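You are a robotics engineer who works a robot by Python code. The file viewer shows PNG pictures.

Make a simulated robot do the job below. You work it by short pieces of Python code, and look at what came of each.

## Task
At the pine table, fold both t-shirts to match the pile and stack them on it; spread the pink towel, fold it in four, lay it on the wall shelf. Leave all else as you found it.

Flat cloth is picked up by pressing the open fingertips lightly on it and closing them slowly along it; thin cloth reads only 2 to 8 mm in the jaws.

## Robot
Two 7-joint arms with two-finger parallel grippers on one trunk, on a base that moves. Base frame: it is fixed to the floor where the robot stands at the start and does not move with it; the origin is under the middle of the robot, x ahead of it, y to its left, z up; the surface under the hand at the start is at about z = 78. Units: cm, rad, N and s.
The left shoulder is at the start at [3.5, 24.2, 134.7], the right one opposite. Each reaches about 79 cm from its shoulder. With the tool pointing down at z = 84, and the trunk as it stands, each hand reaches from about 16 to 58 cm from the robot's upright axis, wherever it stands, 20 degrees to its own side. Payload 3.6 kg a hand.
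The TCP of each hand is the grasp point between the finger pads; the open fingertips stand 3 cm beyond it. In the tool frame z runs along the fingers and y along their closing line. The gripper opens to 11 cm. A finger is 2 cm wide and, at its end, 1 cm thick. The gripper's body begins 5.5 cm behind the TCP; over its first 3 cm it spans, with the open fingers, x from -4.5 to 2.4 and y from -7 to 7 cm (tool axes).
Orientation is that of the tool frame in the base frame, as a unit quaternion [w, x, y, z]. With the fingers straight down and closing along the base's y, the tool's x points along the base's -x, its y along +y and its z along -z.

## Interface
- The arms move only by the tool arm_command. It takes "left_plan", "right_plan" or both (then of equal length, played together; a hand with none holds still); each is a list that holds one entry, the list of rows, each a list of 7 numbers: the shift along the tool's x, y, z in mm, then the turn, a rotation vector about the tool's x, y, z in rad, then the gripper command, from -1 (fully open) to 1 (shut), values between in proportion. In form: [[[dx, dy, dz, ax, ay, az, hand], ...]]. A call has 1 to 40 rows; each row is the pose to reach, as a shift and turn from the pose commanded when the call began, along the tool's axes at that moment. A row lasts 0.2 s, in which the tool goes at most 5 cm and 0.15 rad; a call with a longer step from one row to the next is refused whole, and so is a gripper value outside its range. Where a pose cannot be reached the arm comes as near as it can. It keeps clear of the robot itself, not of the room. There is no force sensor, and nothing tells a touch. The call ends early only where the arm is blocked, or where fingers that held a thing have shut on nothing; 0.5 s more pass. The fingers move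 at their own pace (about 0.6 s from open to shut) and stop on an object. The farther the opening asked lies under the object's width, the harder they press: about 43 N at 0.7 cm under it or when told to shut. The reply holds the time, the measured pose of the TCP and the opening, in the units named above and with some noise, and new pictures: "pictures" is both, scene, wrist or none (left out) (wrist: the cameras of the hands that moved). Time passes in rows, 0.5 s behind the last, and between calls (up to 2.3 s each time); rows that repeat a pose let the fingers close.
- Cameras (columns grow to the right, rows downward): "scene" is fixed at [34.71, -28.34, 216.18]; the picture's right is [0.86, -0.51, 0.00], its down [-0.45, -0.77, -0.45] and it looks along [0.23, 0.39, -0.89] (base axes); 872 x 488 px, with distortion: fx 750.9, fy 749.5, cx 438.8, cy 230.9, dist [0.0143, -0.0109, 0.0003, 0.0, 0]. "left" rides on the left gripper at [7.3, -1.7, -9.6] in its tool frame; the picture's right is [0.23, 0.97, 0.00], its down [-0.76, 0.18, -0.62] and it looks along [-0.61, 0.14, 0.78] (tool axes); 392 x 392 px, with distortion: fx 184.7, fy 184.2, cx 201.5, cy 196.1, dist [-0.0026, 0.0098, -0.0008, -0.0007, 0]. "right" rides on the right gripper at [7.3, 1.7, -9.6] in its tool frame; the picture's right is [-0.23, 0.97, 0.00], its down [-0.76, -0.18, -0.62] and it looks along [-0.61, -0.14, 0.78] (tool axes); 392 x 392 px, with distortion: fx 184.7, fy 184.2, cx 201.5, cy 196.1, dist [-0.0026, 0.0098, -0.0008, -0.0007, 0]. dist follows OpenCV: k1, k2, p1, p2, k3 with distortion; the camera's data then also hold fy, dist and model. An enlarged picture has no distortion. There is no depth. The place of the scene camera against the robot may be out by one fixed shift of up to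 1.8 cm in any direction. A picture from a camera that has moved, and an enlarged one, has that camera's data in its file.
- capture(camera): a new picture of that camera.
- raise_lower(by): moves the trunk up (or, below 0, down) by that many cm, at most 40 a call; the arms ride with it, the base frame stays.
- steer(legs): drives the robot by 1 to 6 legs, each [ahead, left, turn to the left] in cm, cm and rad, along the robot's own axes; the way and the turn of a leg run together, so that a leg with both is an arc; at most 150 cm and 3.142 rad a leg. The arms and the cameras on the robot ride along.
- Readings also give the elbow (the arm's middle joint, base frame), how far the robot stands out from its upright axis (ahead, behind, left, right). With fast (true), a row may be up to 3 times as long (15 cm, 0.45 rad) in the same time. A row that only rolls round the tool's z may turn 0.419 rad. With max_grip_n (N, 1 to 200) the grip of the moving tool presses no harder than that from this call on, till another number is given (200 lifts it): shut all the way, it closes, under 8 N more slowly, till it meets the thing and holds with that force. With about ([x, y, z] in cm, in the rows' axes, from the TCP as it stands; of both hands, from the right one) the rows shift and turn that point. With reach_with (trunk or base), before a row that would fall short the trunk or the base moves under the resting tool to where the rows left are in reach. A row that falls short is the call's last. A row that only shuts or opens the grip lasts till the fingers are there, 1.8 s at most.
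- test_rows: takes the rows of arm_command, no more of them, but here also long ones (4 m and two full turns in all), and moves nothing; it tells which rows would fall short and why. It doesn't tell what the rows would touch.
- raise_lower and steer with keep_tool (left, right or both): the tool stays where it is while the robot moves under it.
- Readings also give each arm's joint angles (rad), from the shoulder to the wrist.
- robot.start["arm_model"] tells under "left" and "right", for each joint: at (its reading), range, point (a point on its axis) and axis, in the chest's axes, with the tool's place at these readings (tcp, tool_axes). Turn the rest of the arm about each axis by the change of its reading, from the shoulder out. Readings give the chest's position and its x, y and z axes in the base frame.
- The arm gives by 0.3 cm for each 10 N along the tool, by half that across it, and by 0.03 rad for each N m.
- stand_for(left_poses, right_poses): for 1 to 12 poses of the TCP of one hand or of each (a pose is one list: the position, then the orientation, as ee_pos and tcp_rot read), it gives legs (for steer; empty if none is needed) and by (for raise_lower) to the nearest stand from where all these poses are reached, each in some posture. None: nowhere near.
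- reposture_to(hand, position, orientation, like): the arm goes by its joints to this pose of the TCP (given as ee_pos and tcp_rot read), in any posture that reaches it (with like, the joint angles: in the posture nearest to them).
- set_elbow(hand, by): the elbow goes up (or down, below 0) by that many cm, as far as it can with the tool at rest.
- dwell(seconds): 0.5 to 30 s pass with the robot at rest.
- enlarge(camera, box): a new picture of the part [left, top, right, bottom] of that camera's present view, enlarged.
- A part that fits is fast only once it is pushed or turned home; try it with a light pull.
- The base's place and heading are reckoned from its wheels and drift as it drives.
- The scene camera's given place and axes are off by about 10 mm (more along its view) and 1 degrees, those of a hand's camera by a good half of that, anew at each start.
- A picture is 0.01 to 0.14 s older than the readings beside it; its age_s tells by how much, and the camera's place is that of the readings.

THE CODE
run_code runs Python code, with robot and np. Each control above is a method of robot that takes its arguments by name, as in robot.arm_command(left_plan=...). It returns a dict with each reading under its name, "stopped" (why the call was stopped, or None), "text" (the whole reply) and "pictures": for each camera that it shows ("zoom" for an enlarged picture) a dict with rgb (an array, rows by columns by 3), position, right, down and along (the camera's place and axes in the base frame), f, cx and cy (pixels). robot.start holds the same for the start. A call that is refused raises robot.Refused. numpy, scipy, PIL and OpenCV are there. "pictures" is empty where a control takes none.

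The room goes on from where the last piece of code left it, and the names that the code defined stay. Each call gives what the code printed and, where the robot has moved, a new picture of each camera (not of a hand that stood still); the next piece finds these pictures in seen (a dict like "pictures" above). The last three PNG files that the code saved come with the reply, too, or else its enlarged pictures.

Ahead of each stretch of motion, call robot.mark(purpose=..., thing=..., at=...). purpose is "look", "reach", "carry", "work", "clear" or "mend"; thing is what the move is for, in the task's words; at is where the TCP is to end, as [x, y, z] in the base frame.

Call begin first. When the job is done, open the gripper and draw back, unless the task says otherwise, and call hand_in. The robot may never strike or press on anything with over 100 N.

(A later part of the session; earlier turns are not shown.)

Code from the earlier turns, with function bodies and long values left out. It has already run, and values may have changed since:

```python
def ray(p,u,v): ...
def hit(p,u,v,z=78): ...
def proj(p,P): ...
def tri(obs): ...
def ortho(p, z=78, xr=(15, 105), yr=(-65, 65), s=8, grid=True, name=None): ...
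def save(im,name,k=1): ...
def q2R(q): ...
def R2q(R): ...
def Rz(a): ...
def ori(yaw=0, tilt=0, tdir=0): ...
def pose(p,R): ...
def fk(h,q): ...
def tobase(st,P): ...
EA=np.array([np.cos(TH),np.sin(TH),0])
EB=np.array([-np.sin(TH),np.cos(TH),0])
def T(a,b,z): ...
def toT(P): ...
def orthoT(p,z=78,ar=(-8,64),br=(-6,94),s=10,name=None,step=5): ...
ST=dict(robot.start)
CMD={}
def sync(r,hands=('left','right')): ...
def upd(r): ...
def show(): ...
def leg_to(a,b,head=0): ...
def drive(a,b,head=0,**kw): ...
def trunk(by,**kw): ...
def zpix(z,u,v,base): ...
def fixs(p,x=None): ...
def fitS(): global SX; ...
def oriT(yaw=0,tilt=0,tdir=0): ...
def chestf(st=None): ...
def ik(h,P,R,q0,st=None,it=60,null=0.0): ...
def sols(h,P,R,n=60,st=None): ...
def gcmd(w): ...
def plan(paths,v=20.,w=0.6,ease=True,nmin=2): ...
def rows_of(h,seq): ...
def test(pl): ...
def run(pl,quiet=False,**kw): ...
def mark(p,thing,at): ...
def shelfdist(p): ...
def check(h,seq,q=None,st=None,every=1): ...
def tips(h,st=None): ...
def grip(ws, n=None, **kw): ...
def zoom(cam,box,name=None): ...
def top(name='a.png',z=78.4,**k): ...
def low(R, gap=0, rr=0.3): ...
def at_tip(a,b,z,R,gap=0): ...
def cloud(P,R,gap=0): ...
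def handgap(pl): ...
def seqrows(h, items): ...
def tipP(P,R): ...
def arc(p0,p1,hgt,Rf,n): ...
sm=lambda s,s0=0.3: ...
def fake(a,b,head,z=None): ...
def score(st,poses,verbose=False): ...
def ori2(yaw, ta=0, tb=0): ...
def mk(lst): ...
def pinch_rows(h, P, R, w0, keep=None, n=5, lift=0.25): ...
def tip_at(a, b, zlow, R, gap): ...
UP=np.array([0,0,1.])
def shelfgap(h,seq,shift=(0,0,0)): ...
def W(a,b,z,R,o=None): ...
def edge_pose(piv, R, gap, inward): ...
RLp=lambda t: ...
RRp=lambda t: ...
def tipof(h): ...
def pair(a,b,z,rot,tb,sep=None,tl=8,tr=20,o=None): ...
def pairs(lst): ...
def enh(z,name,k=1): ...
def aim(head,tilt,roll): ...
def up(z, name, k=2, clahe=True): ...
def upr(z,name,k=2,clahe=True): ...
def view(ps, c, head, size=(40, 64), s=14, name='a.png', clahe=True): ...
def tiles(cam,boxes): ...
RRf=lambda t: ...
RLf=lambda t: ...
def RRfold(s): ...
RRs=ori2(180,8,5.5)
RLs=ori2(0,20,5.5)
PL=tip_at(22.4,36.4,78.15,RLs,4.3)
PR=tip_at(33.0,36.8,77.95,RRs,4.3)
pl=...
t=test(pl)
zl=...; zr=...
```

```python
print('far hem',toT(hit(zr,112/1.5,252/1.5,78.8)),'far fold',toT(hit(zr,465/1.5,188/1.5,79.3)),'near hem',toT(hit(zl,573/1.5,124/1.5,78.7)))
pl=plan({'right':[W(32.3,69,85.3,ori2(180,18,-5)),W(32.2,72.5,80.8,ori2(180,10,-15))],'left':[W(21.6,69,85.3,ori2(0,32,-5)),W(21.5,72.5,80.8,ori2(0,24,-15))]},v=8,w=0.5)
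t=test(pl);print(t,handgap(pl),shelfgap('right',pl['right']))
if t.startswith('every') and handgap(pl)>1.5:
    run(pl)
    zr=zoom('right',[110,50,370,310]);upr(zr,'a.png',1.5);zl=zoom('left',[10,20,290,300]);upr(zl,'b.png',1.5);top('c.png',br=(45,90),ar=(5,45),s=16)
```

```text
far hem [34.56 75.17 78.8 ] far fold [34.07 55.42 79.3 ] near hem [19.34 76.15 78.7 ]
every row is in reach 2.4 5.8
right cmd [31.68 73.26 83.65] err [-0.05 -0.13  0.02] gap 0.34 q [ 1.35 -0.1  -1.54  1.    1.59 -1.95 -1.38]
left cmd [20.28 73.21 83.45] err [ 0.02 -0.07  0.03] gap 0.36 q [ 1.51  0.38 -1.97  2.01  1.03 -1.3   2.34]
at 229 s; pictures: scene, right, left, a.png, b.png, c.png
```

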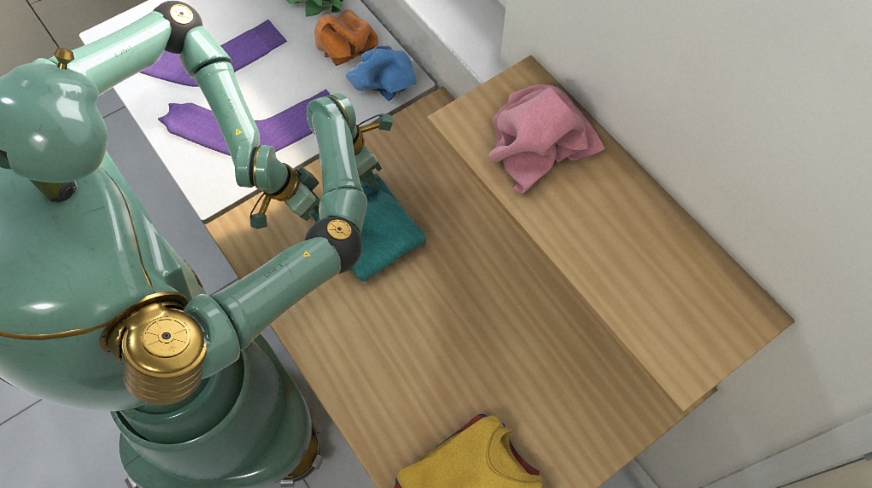

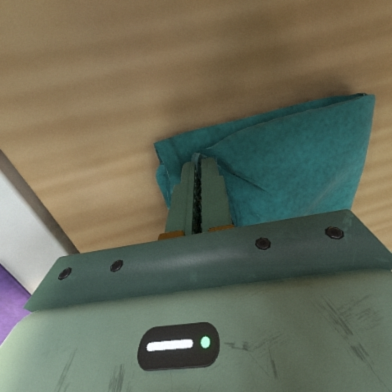

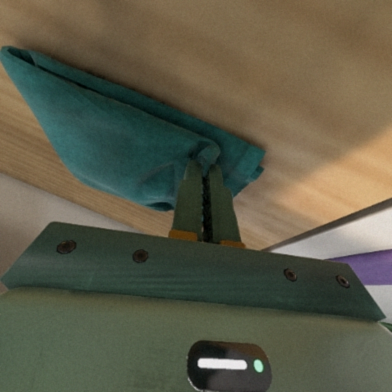

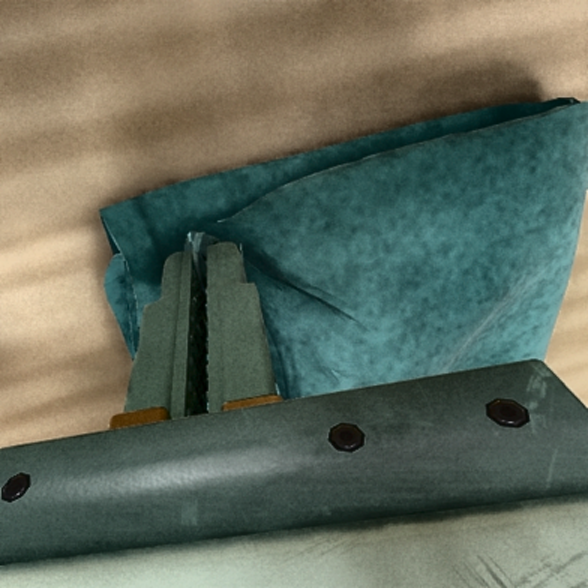

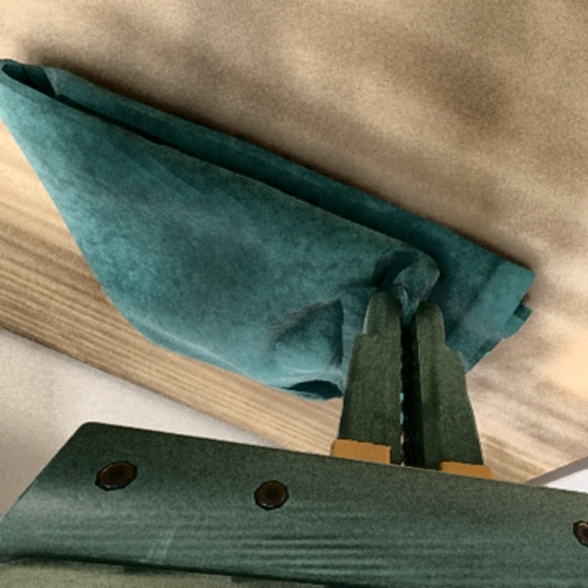

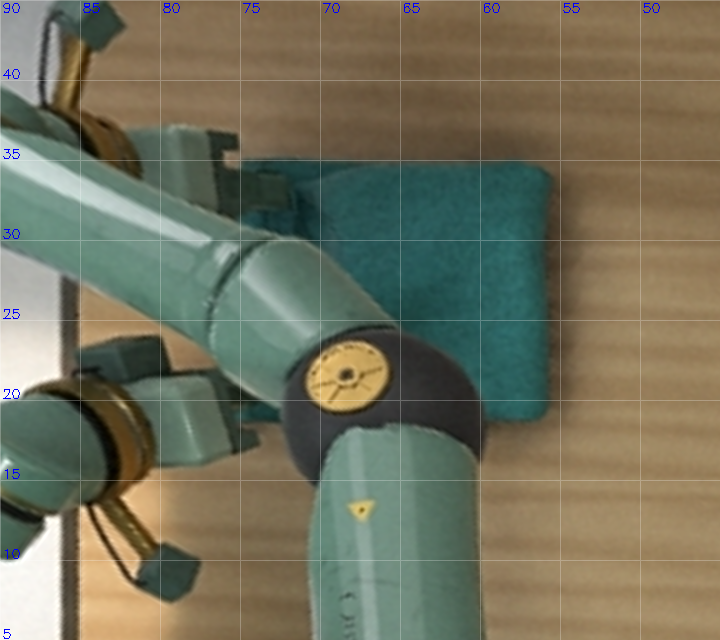

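```python
mark('clear','teal t-shirt',T(32,77.6,86))
pl=plan({'right':[W(32.7,73.0,80.3,ori2(180,10,-12),0),W(32.8,75.2,80.2,ori2(180,10,-6),2.4),W(32.8,77.6,80.2,ori2(180,10,0),2.6),W(32.8,77.6,83,ori2(180,12,3),3.5)],
 'left':[W(21.5,73.0,80.3,ori2(0,24,-12),0),W(21.4,75.2,80.2,ori2(0,24,-6),2.4),W(21.4,77.6,80.2,ori2(0,24,0),2.6),W(21.4,77.6,83,ori2(0,26,3),3.5)]},v=[3,4,5,8])
t=test(pl);print(t,handgap(pl))
if t.startswith('every'):
    run(pl)
    zr=zoom('right',[150,50,392,292]);zl=zoom('left',[0,20,260,280])
    orthoT(zr,z=79.3,ar=(14,40),br=(52,84),s=25,step=2,name='a.png');orthoT(zl,z=79,ar=(14,40),br=(52,84),s=25,step=2,name='b.png');zs=zoom('scene',[300,150,450,290]);upr(zs,'c.png',1)
```

```text
every row is in reach 3.9
right cmd [32.18 77.45 85.93] err [-0.   -0.12  0.02] gap 3.6 q [ 1.33 -0.03 -1.43  1.14  1.5  -1.7  -1.44]
left cmd [20.08 77.46 85.69] err [-0.05 -0.1   0.07] gap 3.36 q [ 1.68  0.3  -2.05  2.06  1.32 -1.61  2.42]
at 231 s; pictures: scene, right, left, a.png, b.png, c.png
```

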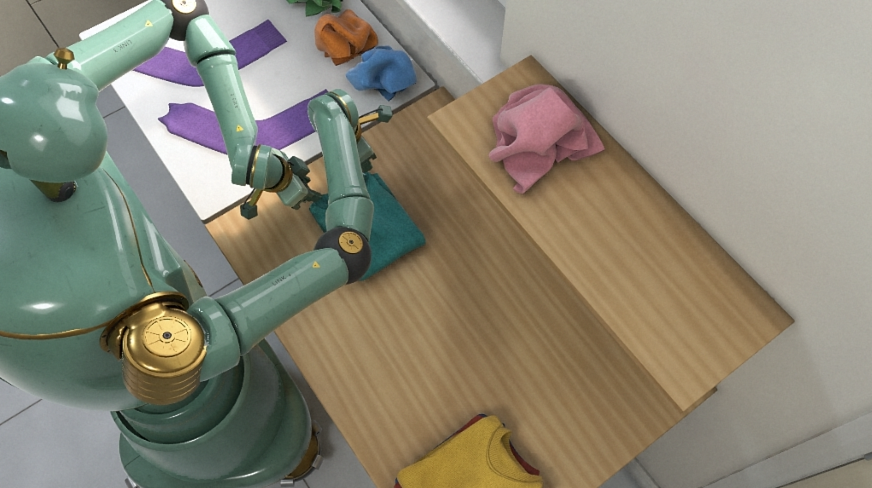

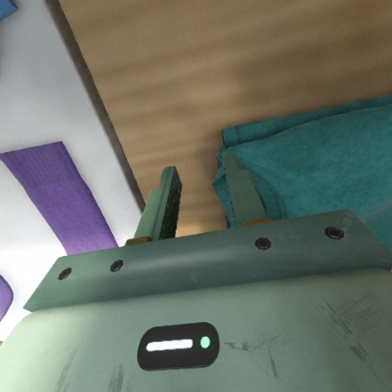

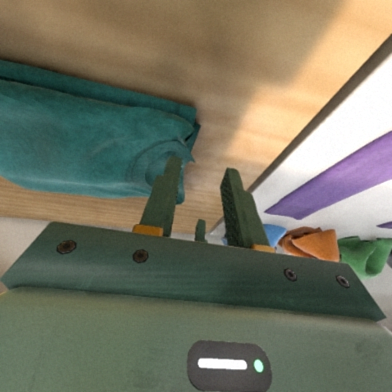

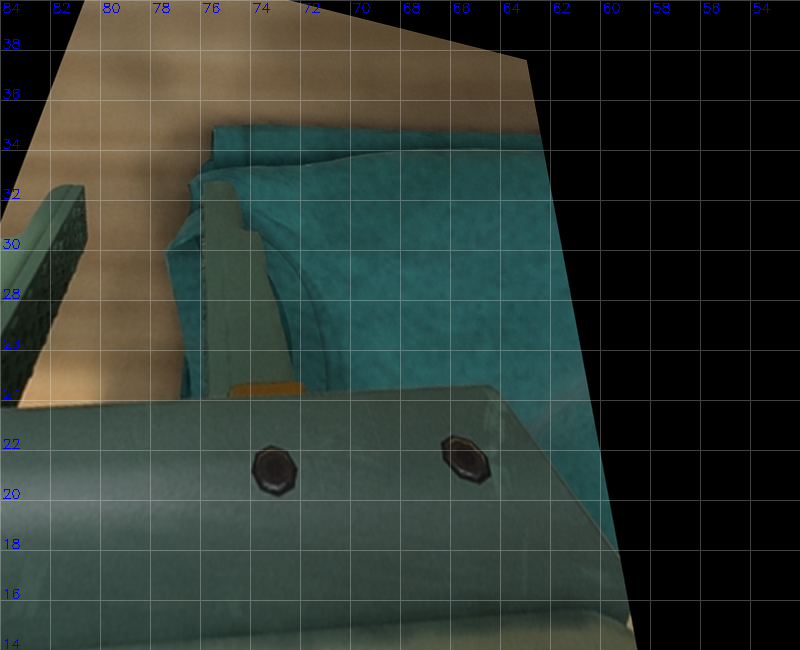

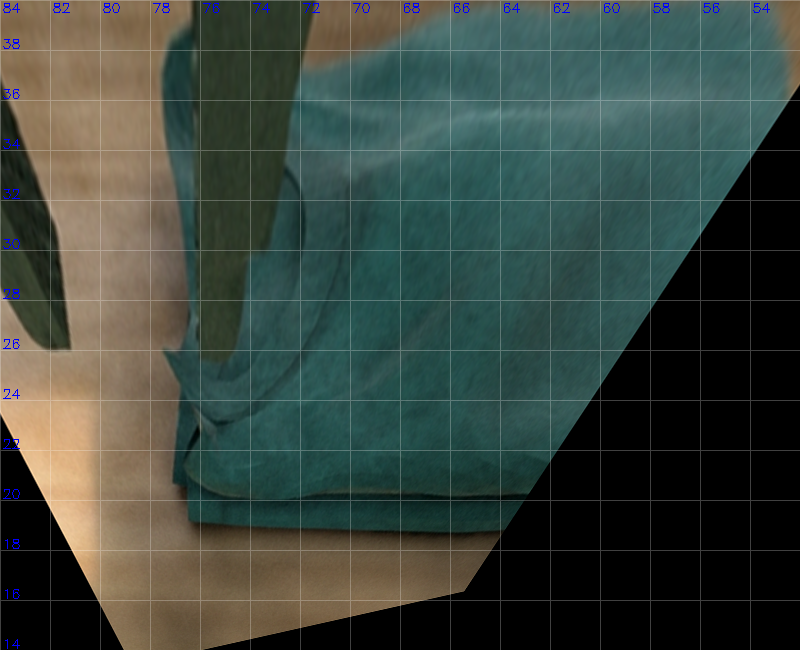

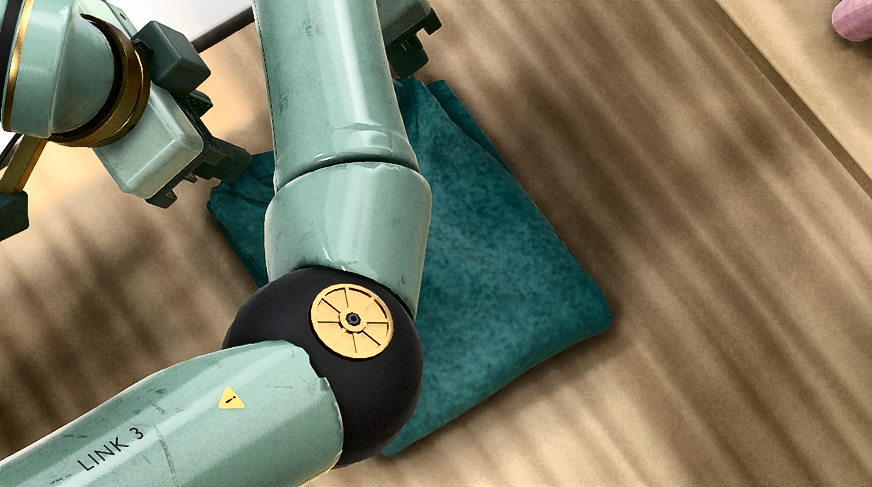

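```python
pivR=T(32.4,70.4,79.15);pivL=T(21.7,70.9,79.35)
RRp=lambda t:ori2(180,8,-t);RLp=lambda t:ori2(0,22,-t)
mark('reach','teal t-shirt',edge_pose(pivR,RRp(10),6,-EB))
pl=plan({h:[(edge_pose(pv+3*UP,Rf(10),6,-EB),Rf(10),6),(edge_pose(pv,Rf(10),6,-EB),Rf(10),6)] for h,pv,Rf in(('left',pivL,RLp),('right',pivR,RRp))},v=[7,4])
t=test(pl);print(t,handgap(pl))
if t.startswith('every'): run(pl)
upr(zoom('left',[110,90,300,280]),'a.png',1.5);upr(zoom('right',[110,90,300,280]),'b.png',1.5)
```

```text
every row is in reach 3.7
left cmd [20.58 74.34 81.83] err [-0.03 -0.13  0.3 ] gap 5.95 q [ 1.52  0.35 -1.99  1.96  1.11 -1.33  2.29]
right cmd [31.98 73.87 81.65] err [-0.04 -0.13  0.22] gap 6.0 q [ 1.31 -0.1  -1.5   0.95  1.54 -1.83 -1.48]
at 234 s; pictures: scene, right, left, a.png, b.png
```

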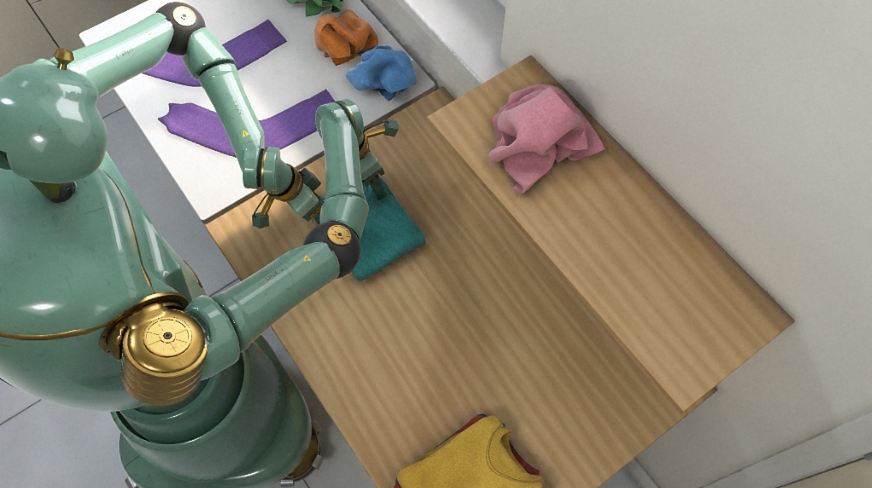

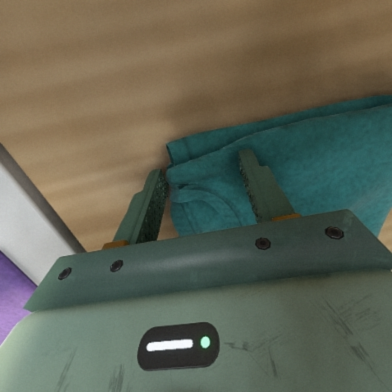

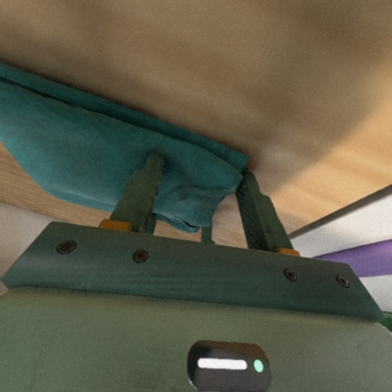

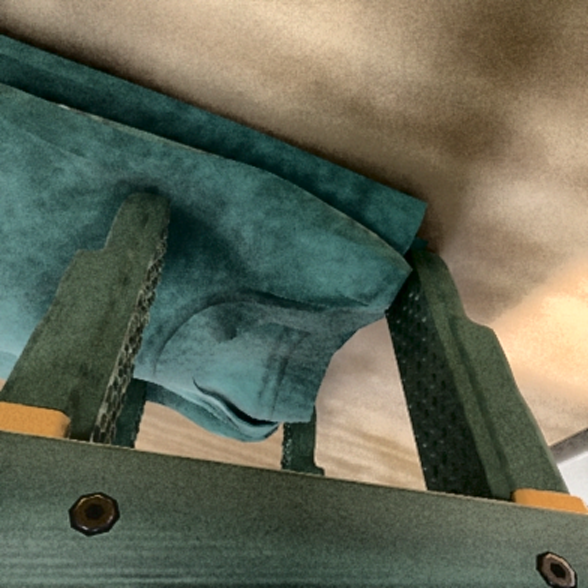

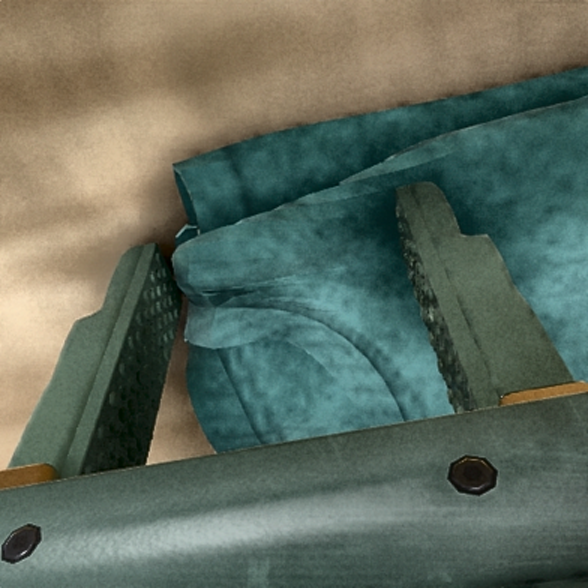

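```python
mark('carry','teal t-shirt',T(3,12.5,106))
pl={}
for h,pv,Rf in(('left',pivL+0.05*UP,RLp),('right',pivR,RRp)):
    it=[(edge_pose(pv,Rf(t_),o,-EB),Rf(t_),o) for o,t_ in zip(np.linspace(6,1.2,8)[1:],np.linspace(10,18,8)[1:])]
    it+=[(it[-1][0],it[-1][1],0),(it[-1][0]+0.2*UP,it[-1][1],0)]
    pl[h]=seqrows(h,it)
t=test(pl);print(t)
if t.startswith('every'): ok=run(pl)
upr(zoom('left',[110,90,300,280]),'a.png',1.5);upr(zoom('right',[110,90,300,280]),'b.png',1.5)
```

```text
every row is in reach
!! clock: 235.5
left_ee_pos: [52.67, 43.99, 82.17]
left_tcp_rot: [0.197, -0.072, 0.967, -0.145]
left_finger_gap: 1.18
left_joint angles: [1.466, 0.384, -1.943, 1.957, 0.995, -1.215, 2.283]
left_elbow: [42.91, 75.7, 109.29]
right_ee_pos: [64.04, 44.5, 82.0]
right_tcp_rot: [0.151, 0.984, 0.054, 0.076]
right_finger_gap: 0.96
right_joint angles: [1.323, -0.126, -1.543, 0.918, 1.574, -1.957, -1.426]
right_elbow: [47.31, 25.21, 105.99]
left joints allow a turn about the tool's z of: [5.934, -1.745]
right joints allow a turn about the tool's z of: [4.363, -1.571]
trunk travel left (down, up): [-29.5, 46.8]
robot x, y, heading: [10.17, 38.83, 0.097]
stands out: [63.0, 32.0, 40.0, 30.0]
chest position: [15.6, 39.57, 118.16]
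chest axes: [[0.9837, 0.0954, -0.1524], [-0.0965, 0.9953, -0.0002], [0.1517, 0.0149, 0.9883]]
stopped in row 7 (right hand): the held thing left the tool; the commanded pose is now the measured one
at 235 s; pictures: scene, right, left, a.png, b.png
```

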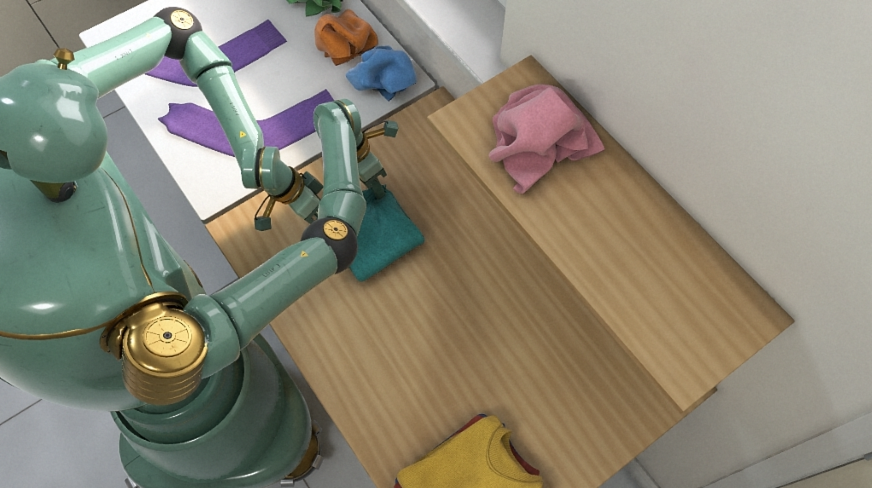

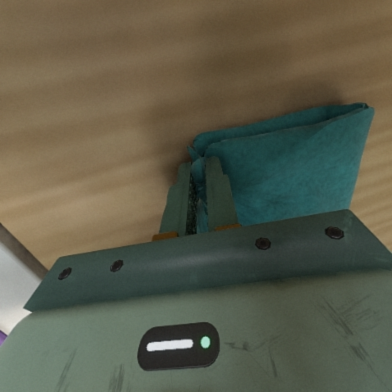

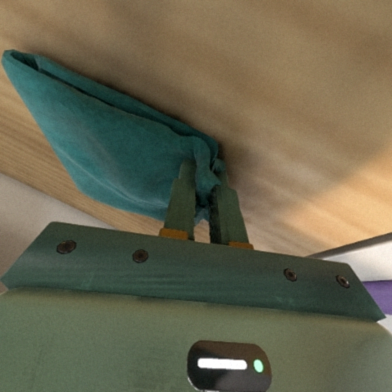

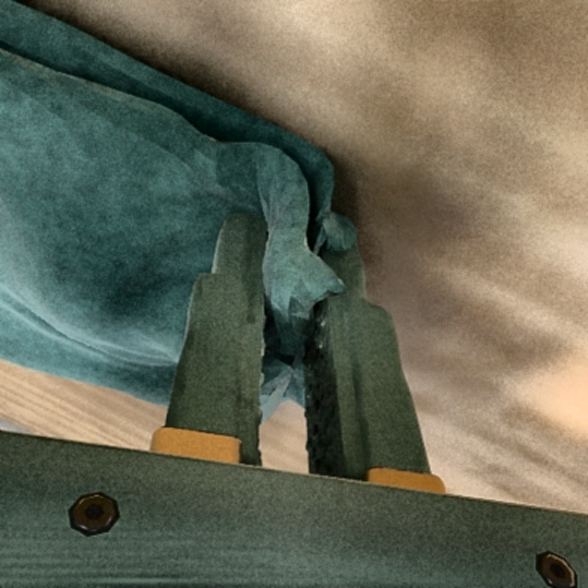

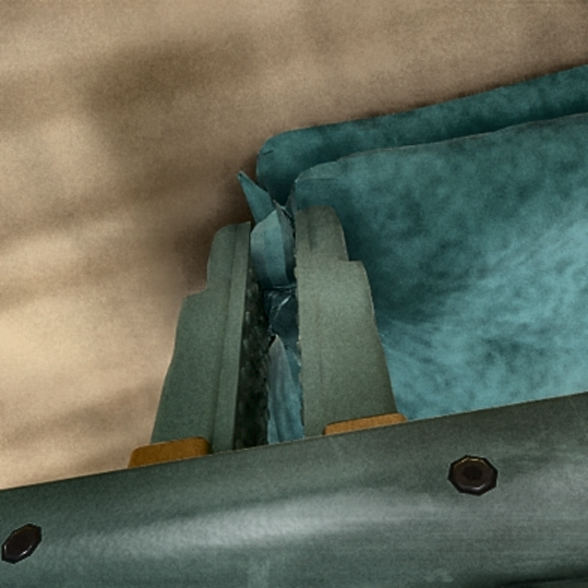

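```python
run({h:[(CMD[h][0],CMD[h][1],1.0)] for h in('left','right')})
SEP=np.linalg.norm(tipof('left')-tipof('right'));print(toT(tipof('left')),toT(tipof('right')),SEP)
def pairm(a,b,z,rot,tb,sep=None,tf=8,tn=22,o=None):
    sep=sep or SEP;Q=Rz(-rot);c=T(a,b,z);d=Q@EA*sep/2
    RR_=Q@ori2(180,tf,-tb);RL_=Q@ori2(0,tn,-tb)
    return (tipP(c-d,RL_),RL_,o),(tipP(c+d,RR_),RR_,o)
pl=plan(pairs([pairm(25.5,70,82,0,16,tf=10,tn=25),pairm(22,68,87,5,10,tf=12,tn=27)]),v=8,w=0.5)
t=test(pl);print(t,handgap(pl),shelfgap('right',pl['right']))
if t.startswith('every'): run(pl)
upr(zoom('left',[40,10,300,270]),'a.png',1.5);upr(zoom('right',[110,30,370,290]),'b.png',1.5)
```

```text
left cmd [20.52 72.3  82.17] err [0.02 0.02 0.05] gap 0.84 q [ 1.47  0.39 -1.94  1.96  0.99 -1.21  2.28]
right cmd [31.89 71.84 82.  ] err [0.03 0.02 0.04] gap 0.96 q [ 1.32 -0.13 -1.54  0.92  1.57 -1.96 -1.43]
[21.66 71.45 79.53] [32.31 70.93 79.17] 10.675697438750458
every row is in reach 3.7 10.3
left cmd [15.37 69.05 89.63] err [ 0.04 -0.03 -0.02] gap 0.79 q [ 1.62  0.2  -1.9   2.15  1.27 -1.64  2.55]
right cmd [26.74 68.1  89.89] err [ 0.03 -0.02 -0.04] gap 0.86 q [ 1.44  0.2  -1.53  1.59  1.8  -2.12 -0.96]
at 239 s; pictures: scene, right, left, a.png, b.png
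```

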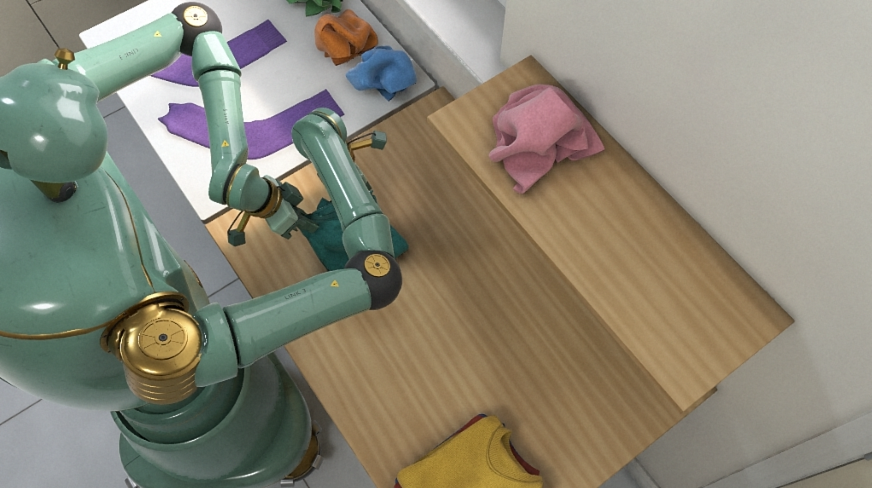

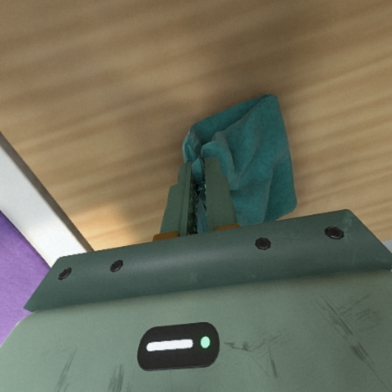

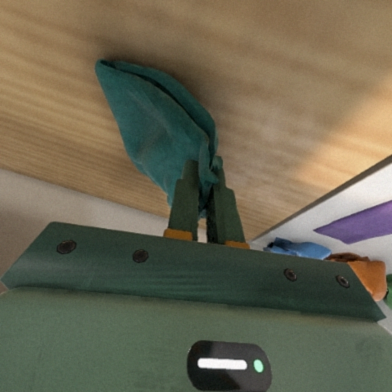

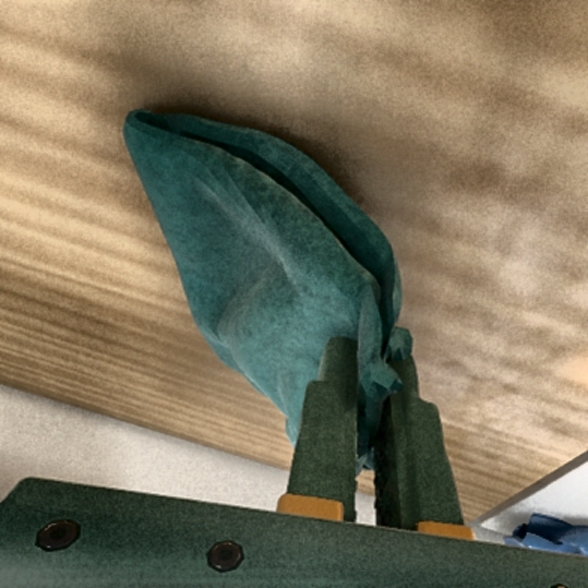

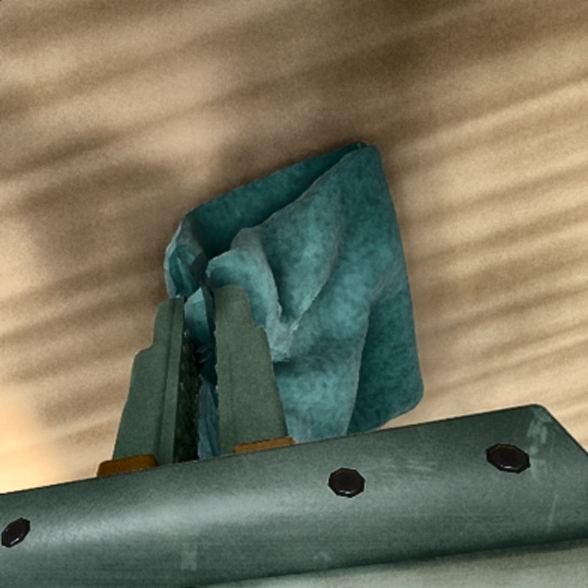

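```python
pl=plan(pairs([pairm(20,68,94,25,6,tf=10,tn=26),pairm(18,70,101,55,3,tf=4,tn=21),pairm(16,72,106,90,0,tf=-1,tn=18,sep=11)]),v=14,w=0.55)
t=test(pl);print(t,handgap(pl),shelfgap('right',pl['right']),shelfgap('right',pl['right'][-1:],(0,-20,0)))
if t.startswith('every') and shelfgap('right',pl['right'])>3 and run(pl):
    drive(-30,11.6,0);show()
    zr=zoom('right',[80,10,320,250]);upr(zr,'a.png',2);zl=zoom('left',[90,10,330,250]);upr(zl,'b.png',2)
```

```text
every row is in reach 3.8 7.0 15.3
left cmd [ 16.    78.43 108.85] err [-0.01 -0.07  0.02] gap 0.77 q [ 1.92  0.66 -1.47  2.13  2.34 -1.63  0.39]
right cmd [ 16.    66.45 109.  ] err [ 0.02  0.03 -0.08] gap 0.77 q [ 2.12  0.41 -1.66  1.99  2.49 -1.78  0.55]
left T [  8.27  18.2  108.85] gap 0.77 q [ 1.92  0.66 -1.47  2.13  2.33 -1.63  0.39] elbT [  3.3   52.41 123.18]
right T [  8.1    6.29 108.94] gap 0.77 q [ 2.12  0.41 -1.66  1.99  2.49 -1.78  0.55] elbT [  4.68 -22.68 129.1 ]
base T [-30.12  11.09] head -0.3 chest [-24.6   11.4  118.09] bow 8.8 t 246.6 stopped None
at 247 s; pictures: scene, right, left, a.png, b.png
```

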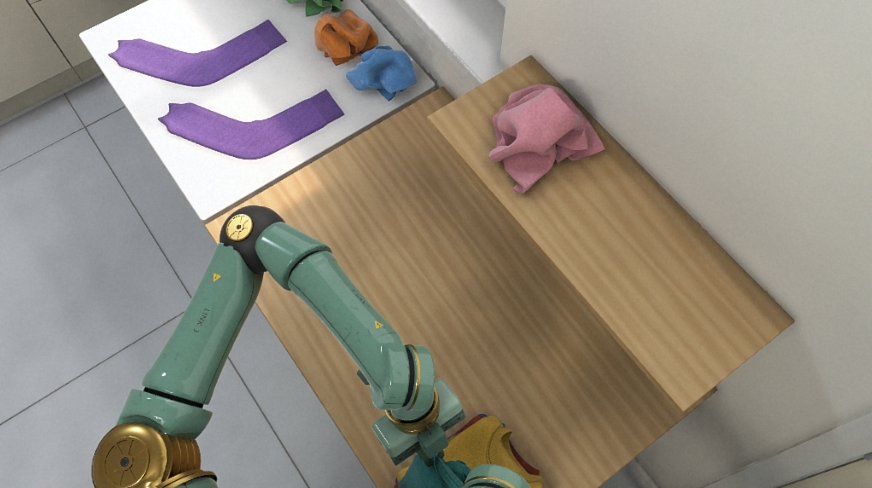

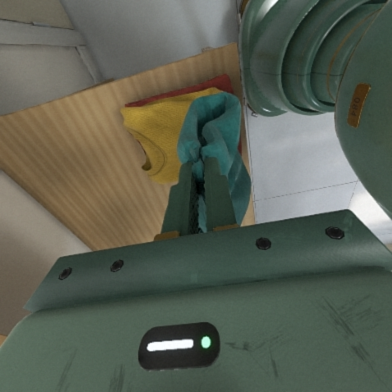

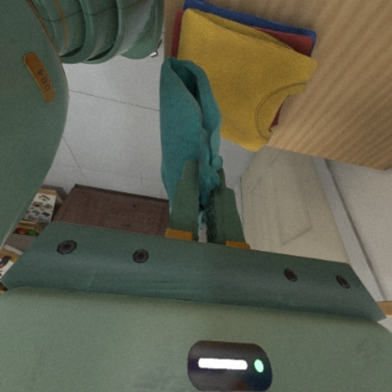

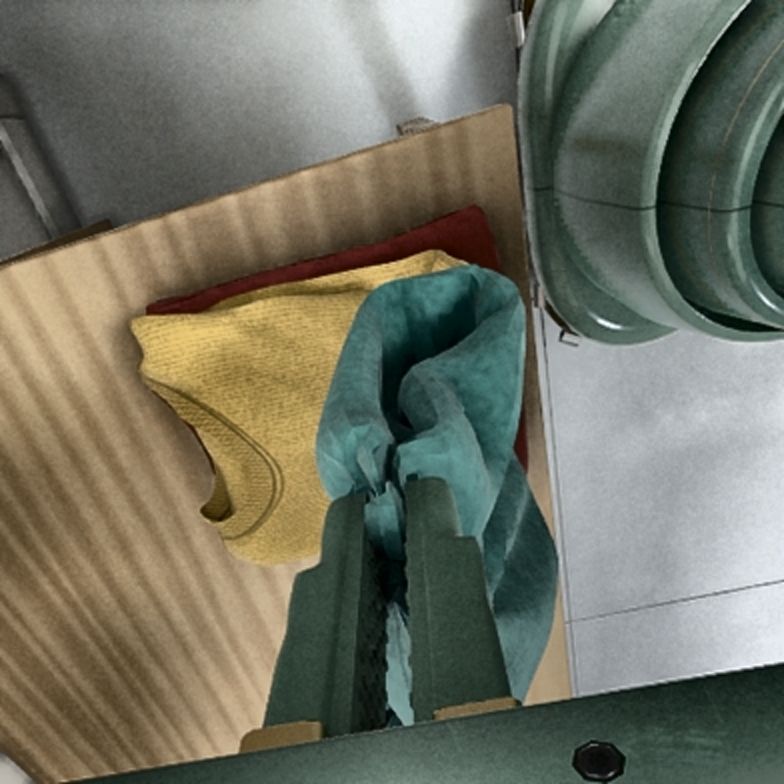

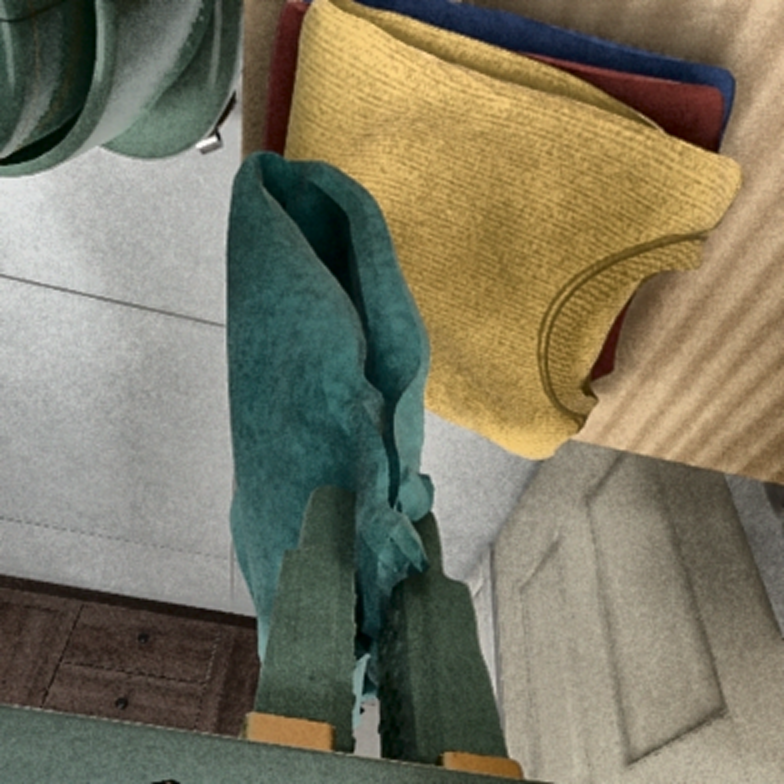

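```python
import inspect
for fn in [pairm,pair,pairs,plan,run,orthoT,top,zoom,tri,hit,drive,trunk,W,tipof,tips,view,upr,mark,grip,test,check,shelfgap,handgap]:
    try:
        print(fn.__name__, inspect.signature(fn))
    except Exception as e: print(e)
print(tipof('left'),tipof('right'))
p=robot.capture(camera='scene')
print(p['pictures'].keys())
z=zoom('scene',[330,130,700,400],'z1.png')
top('t1.png',84.5,(-10,40),(-5,35),16)
```

```text
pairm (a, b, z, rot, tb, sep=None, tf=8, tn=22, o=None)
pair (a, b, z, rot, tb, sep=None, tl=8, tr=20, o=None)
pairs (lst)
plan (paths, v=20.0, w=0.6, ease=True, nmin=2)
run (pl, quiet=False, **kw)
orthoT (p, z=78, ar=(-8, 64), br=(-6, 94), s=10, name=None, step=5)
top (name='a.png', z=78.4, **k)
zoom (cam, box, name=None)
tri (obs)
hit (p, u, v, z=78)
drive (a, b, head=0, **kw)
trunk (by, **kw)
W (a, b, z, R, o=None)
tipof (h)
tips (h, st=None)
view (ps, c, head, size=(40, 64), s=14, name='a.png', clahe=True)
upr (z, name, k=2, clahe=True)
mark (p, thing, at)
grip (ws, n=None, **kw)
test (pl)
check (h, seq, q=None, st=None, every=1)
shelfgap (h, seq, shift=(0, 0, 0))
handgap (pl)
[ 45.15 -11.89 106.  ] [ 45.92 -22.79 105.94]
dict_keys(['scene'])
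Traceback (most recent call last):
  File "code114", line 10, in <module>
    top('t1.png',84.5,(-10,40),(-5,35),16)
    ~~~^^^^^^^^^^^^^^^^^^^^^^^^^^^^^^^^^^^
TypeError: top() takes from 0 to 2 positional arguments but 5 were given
at 247 s; pictures: z1.png
```

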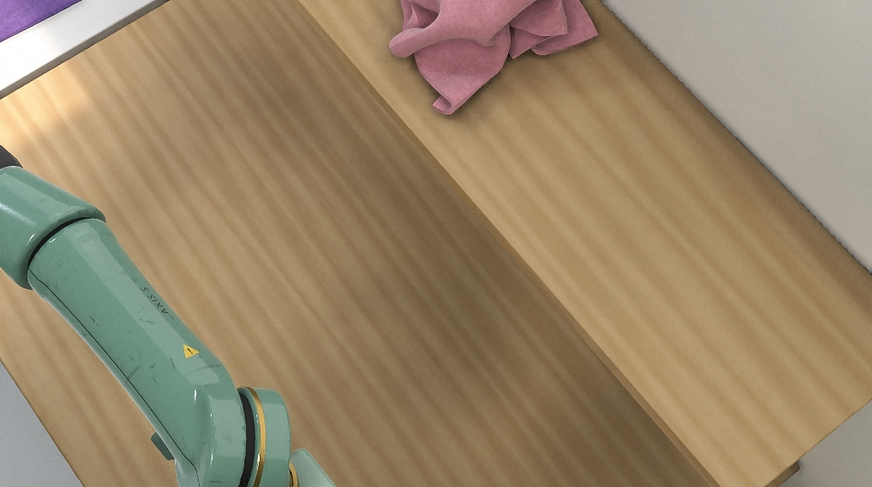

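```python
from PIL import Image
ps=robot.capture(camera='scene')['pictures']['scene']
Image.fromarray(ps['rgb']).save('s.png')
pl_=robot.capture(camera='left')['pictures']['left']
pr_=robot.capture(camera='right')['pictures']['right']
im=np.concatenate([pl_['rgb'],pr_['rgb']],1)
Image.fromarray(im).resize((1568,784),Image.LANCZOS).save('w.png')
z=zoom('scene',[380,320,680,488],'z1.png')
```

```text
at 247 s; pictures: s.png, w.png, z1.png
```

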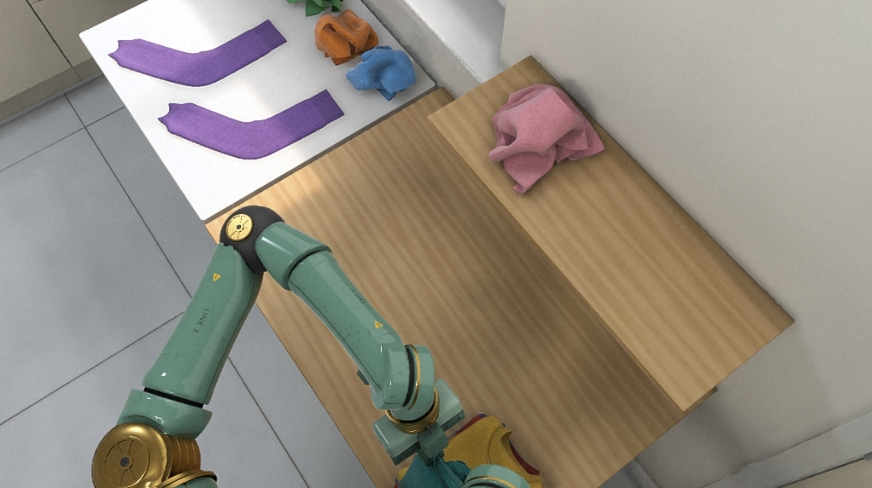

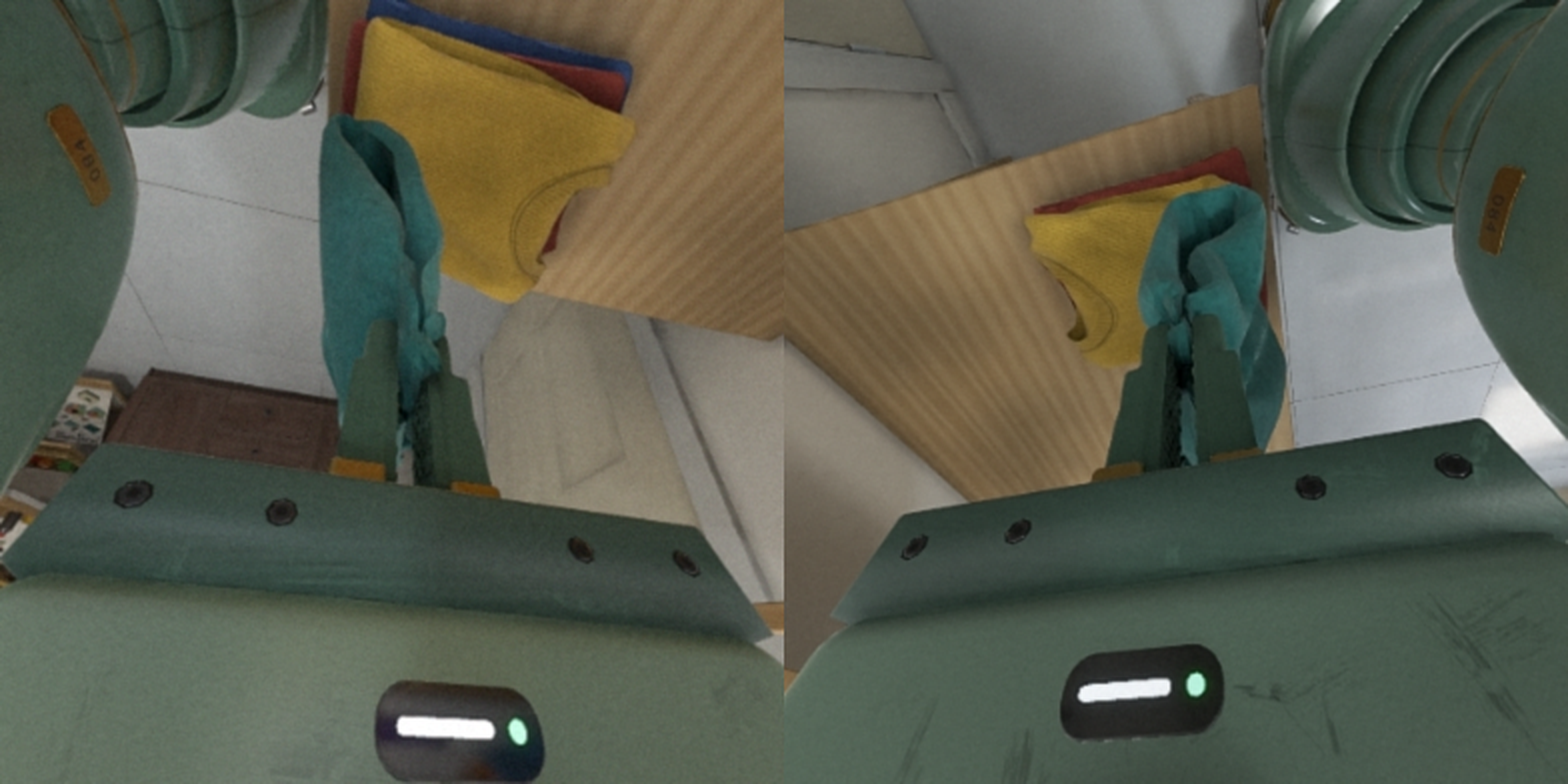

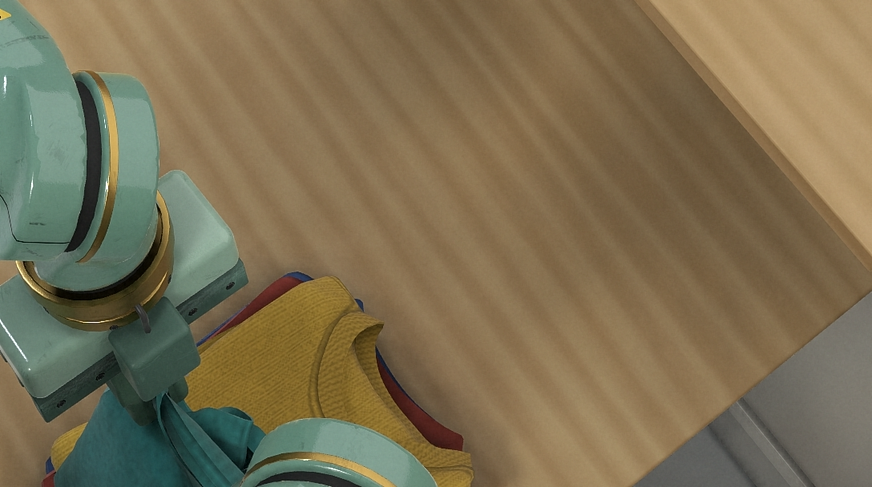

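```python
zl=zoom('left',[120,0,340,220]); zr=zoom('right',[90,50,280,240])
a=orthoT(zl,84.3,(-6,30),(-4,28),22,'o1.png',2)
b=orthoT(zr,84.3,(-6,30),(-4,28),22,'o2.png',2)
zs=zoom('scene',[380,380,580,488])
c=orthoT(zs,84.3,(-6,30),(-4,28),22,'o3.png',2)
```

```text
at 247 s; pictures: o1.png, o2.png, o3.png
```

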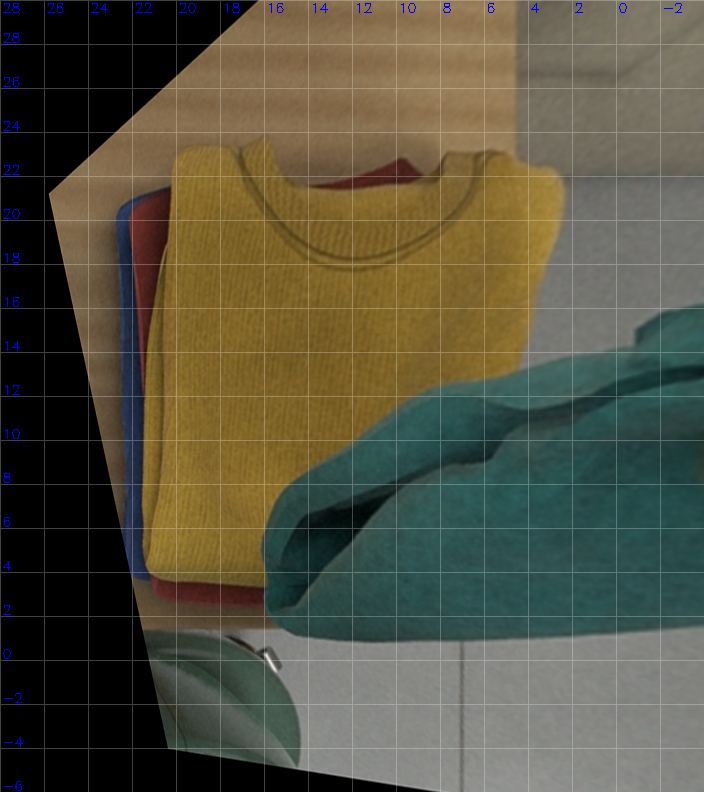

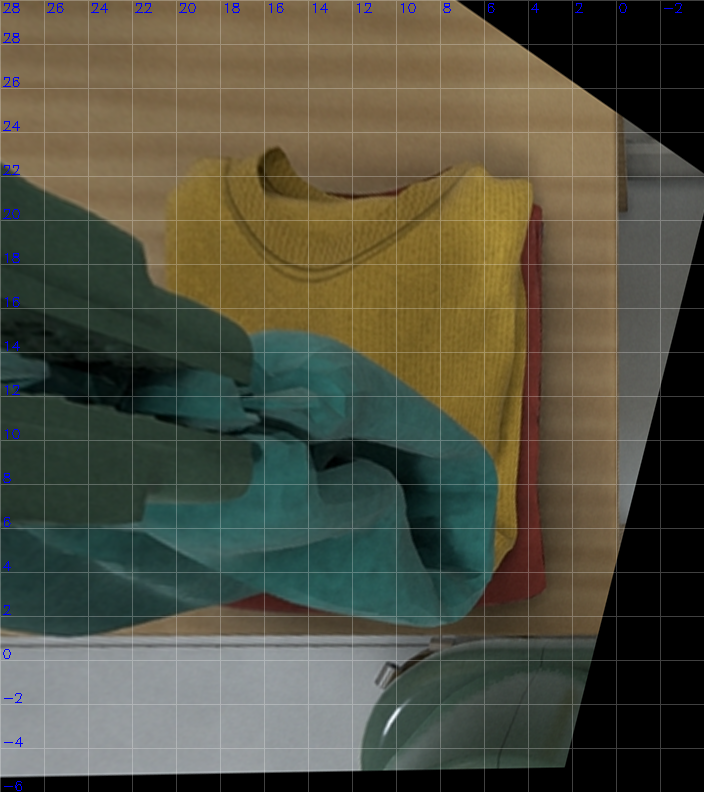

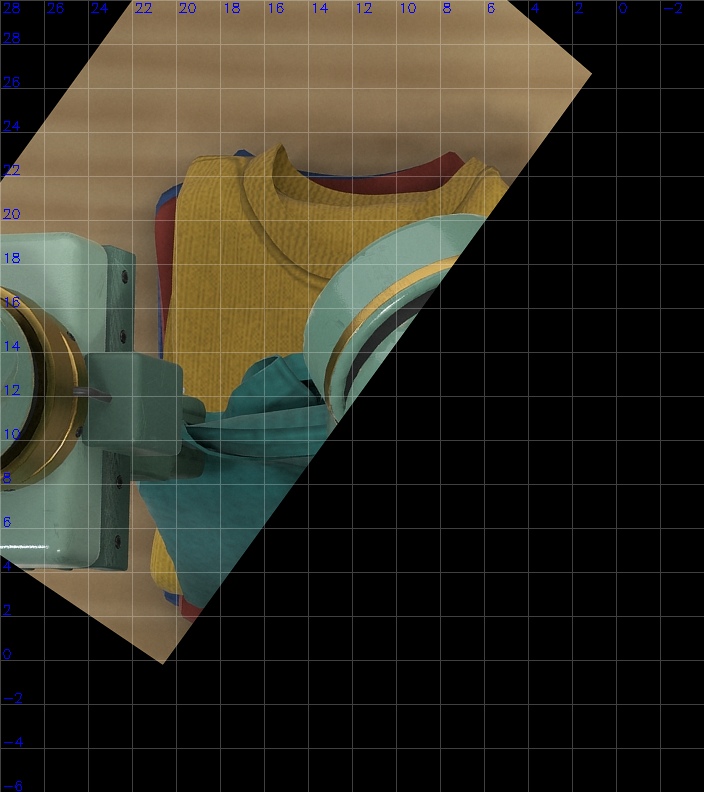

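```python
B=12.75
lay=[pairm(7.4,12.4,103,90,0,11,-1,18),pairm(7.3,B,100.5,90,0,11,-1,18),pairm(11.3,B,97.0,90,8,11,-1,18),pairm(15,B,92.5,90,17,11,-1,18),pairm(17.7,B,86.8,90,24,11,-1,18)]
P=pairs(lay)
for h in P:
    for w in P[h]: print(h,toT(w[0]).round(2),w[1][:,2].round(2),w[2])
print(toT(CMD['left'][0]) if isinstance(CMD['left'],(tuple,list)) else CMD['left'])
pl=plan(P,v=8)
print(test(pl), handgap(pl))
```

```text
left [  7.4   18.83 105.85] [ 0.03 -0.31 -0.95] None
left [  7.3   19.18 103.35] [ 0.03 -0.31 -0.95] None
left [11.7  19.18 99.83] [-0.11 -0.32 -0.94] None
left [15.83 19.18 95.23] [-0.25 -0.33 -0.91] None
left [18.86 19.18 89.41] [-0.36 -0.34 -0.87] None
right [  7.4    6.85 106.  ] [-0.    0.02 -1.  ] None
right [  7.3   7.2 103.5] [-0.    0.02 -1.  ] None
right [11.72  7.2  99.97] [-0.14  0.01 -0.99] None
right [15.88  7.2  95.37] [-0.29 -0.01 -0.96] None
right [18.92  7.2  89.54] [-0.41 -0.02 -0.91] None
[  8.27  18.2  108.85]
every row is in reach 5.0
at 247 s; pictures: scene
```

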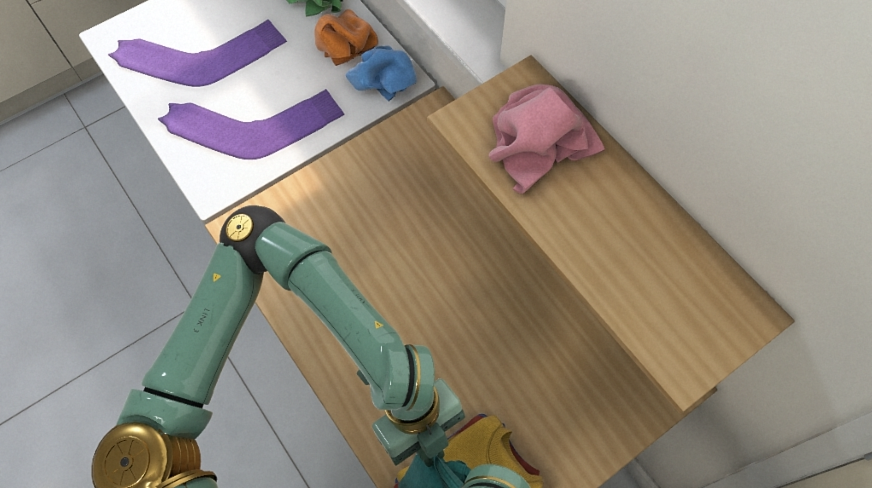

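```python
print([shelfgap(h,P[h]) for h in P])
mark('carry','teal t-shirt',P['left'][-1][0])
r=run(pl)
zl=zoom('left',[60,0,392,300],'zl.png'); zr=zoom('right',[0,0,330,300],'zr.png'); zs=zoom('scene',[360,350,600,488],'zs.png')
```

```text
Traceback (most recent call last):
  File "code118", line 1, in <module>
    print([shelfgap(h,P[h]) for h in P])
           ~~~~~~~~^^^^^^^^
  File "code45", line 3, in shelfgap
    return round(min(min(shelfdist(p) for p in toT(cloud(P,R,(1-g)*5.5))+np.array(shift)) for P,R,g in seq),1)
                 ~~~^^^^^^^^^^^^^^^^^^^^^^^^^^^^^^^^^^^^^^^^^^^^^^^^^^^^^^^^^^^^^^^^^^^^^^^^^^^^^^^^^^^^^^^
  File "code45", line 3, in <genexpr>
    return round(min(min(shelfdist(p) for p in toT(cloud(P,R,(1-g)*5.5))+np.array(shift)) for P,R,g in seq),1)
                                                              ~^~
TypeError: unsupported operand type(s) for -: 'int' and 'NoneType'
at 247 s; pictures: none, as the robot has not moved
```

```python
print(type(pl), pl.keys() if isinstance(pl,dict) else len(pl))
sg=[shelfgap(h,[(w[0],w[1],0.8) for w in P[h]]) for h in P]; print(sg)
if min(sg)>2.5:
    mark('carry','teal t-shirt',P['left'][-1][0])
    r=run(pl)
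    zl=zoom('left',[60,0,392,300],'zl.png'); zr=zoom('right',[0,0,330,300],'zr.png'); zs=zoom('scene',[360,350,600,488],'zs.png')
```

```text
<class 'dict'> dict_keys(['left', 'right'])
[5.8, 4.9]
left cmd [18.86 19.18 89.41] err [ 0.01  0.03 -0.02] gap 0.77 q [ 1.48  0.42 -1.56  1.3   2.44 -1.73 -0.15]
right cmd [18.92  7.2  89.54] err [-0.02  0.08  0.04] gap 0.74 q [ 1.6   0.14 -1.74  1.1   2.52 -1.92 -0.02]
at 251 s; pictures: scene, right, left, zl.png, zr.png, zs.png
```

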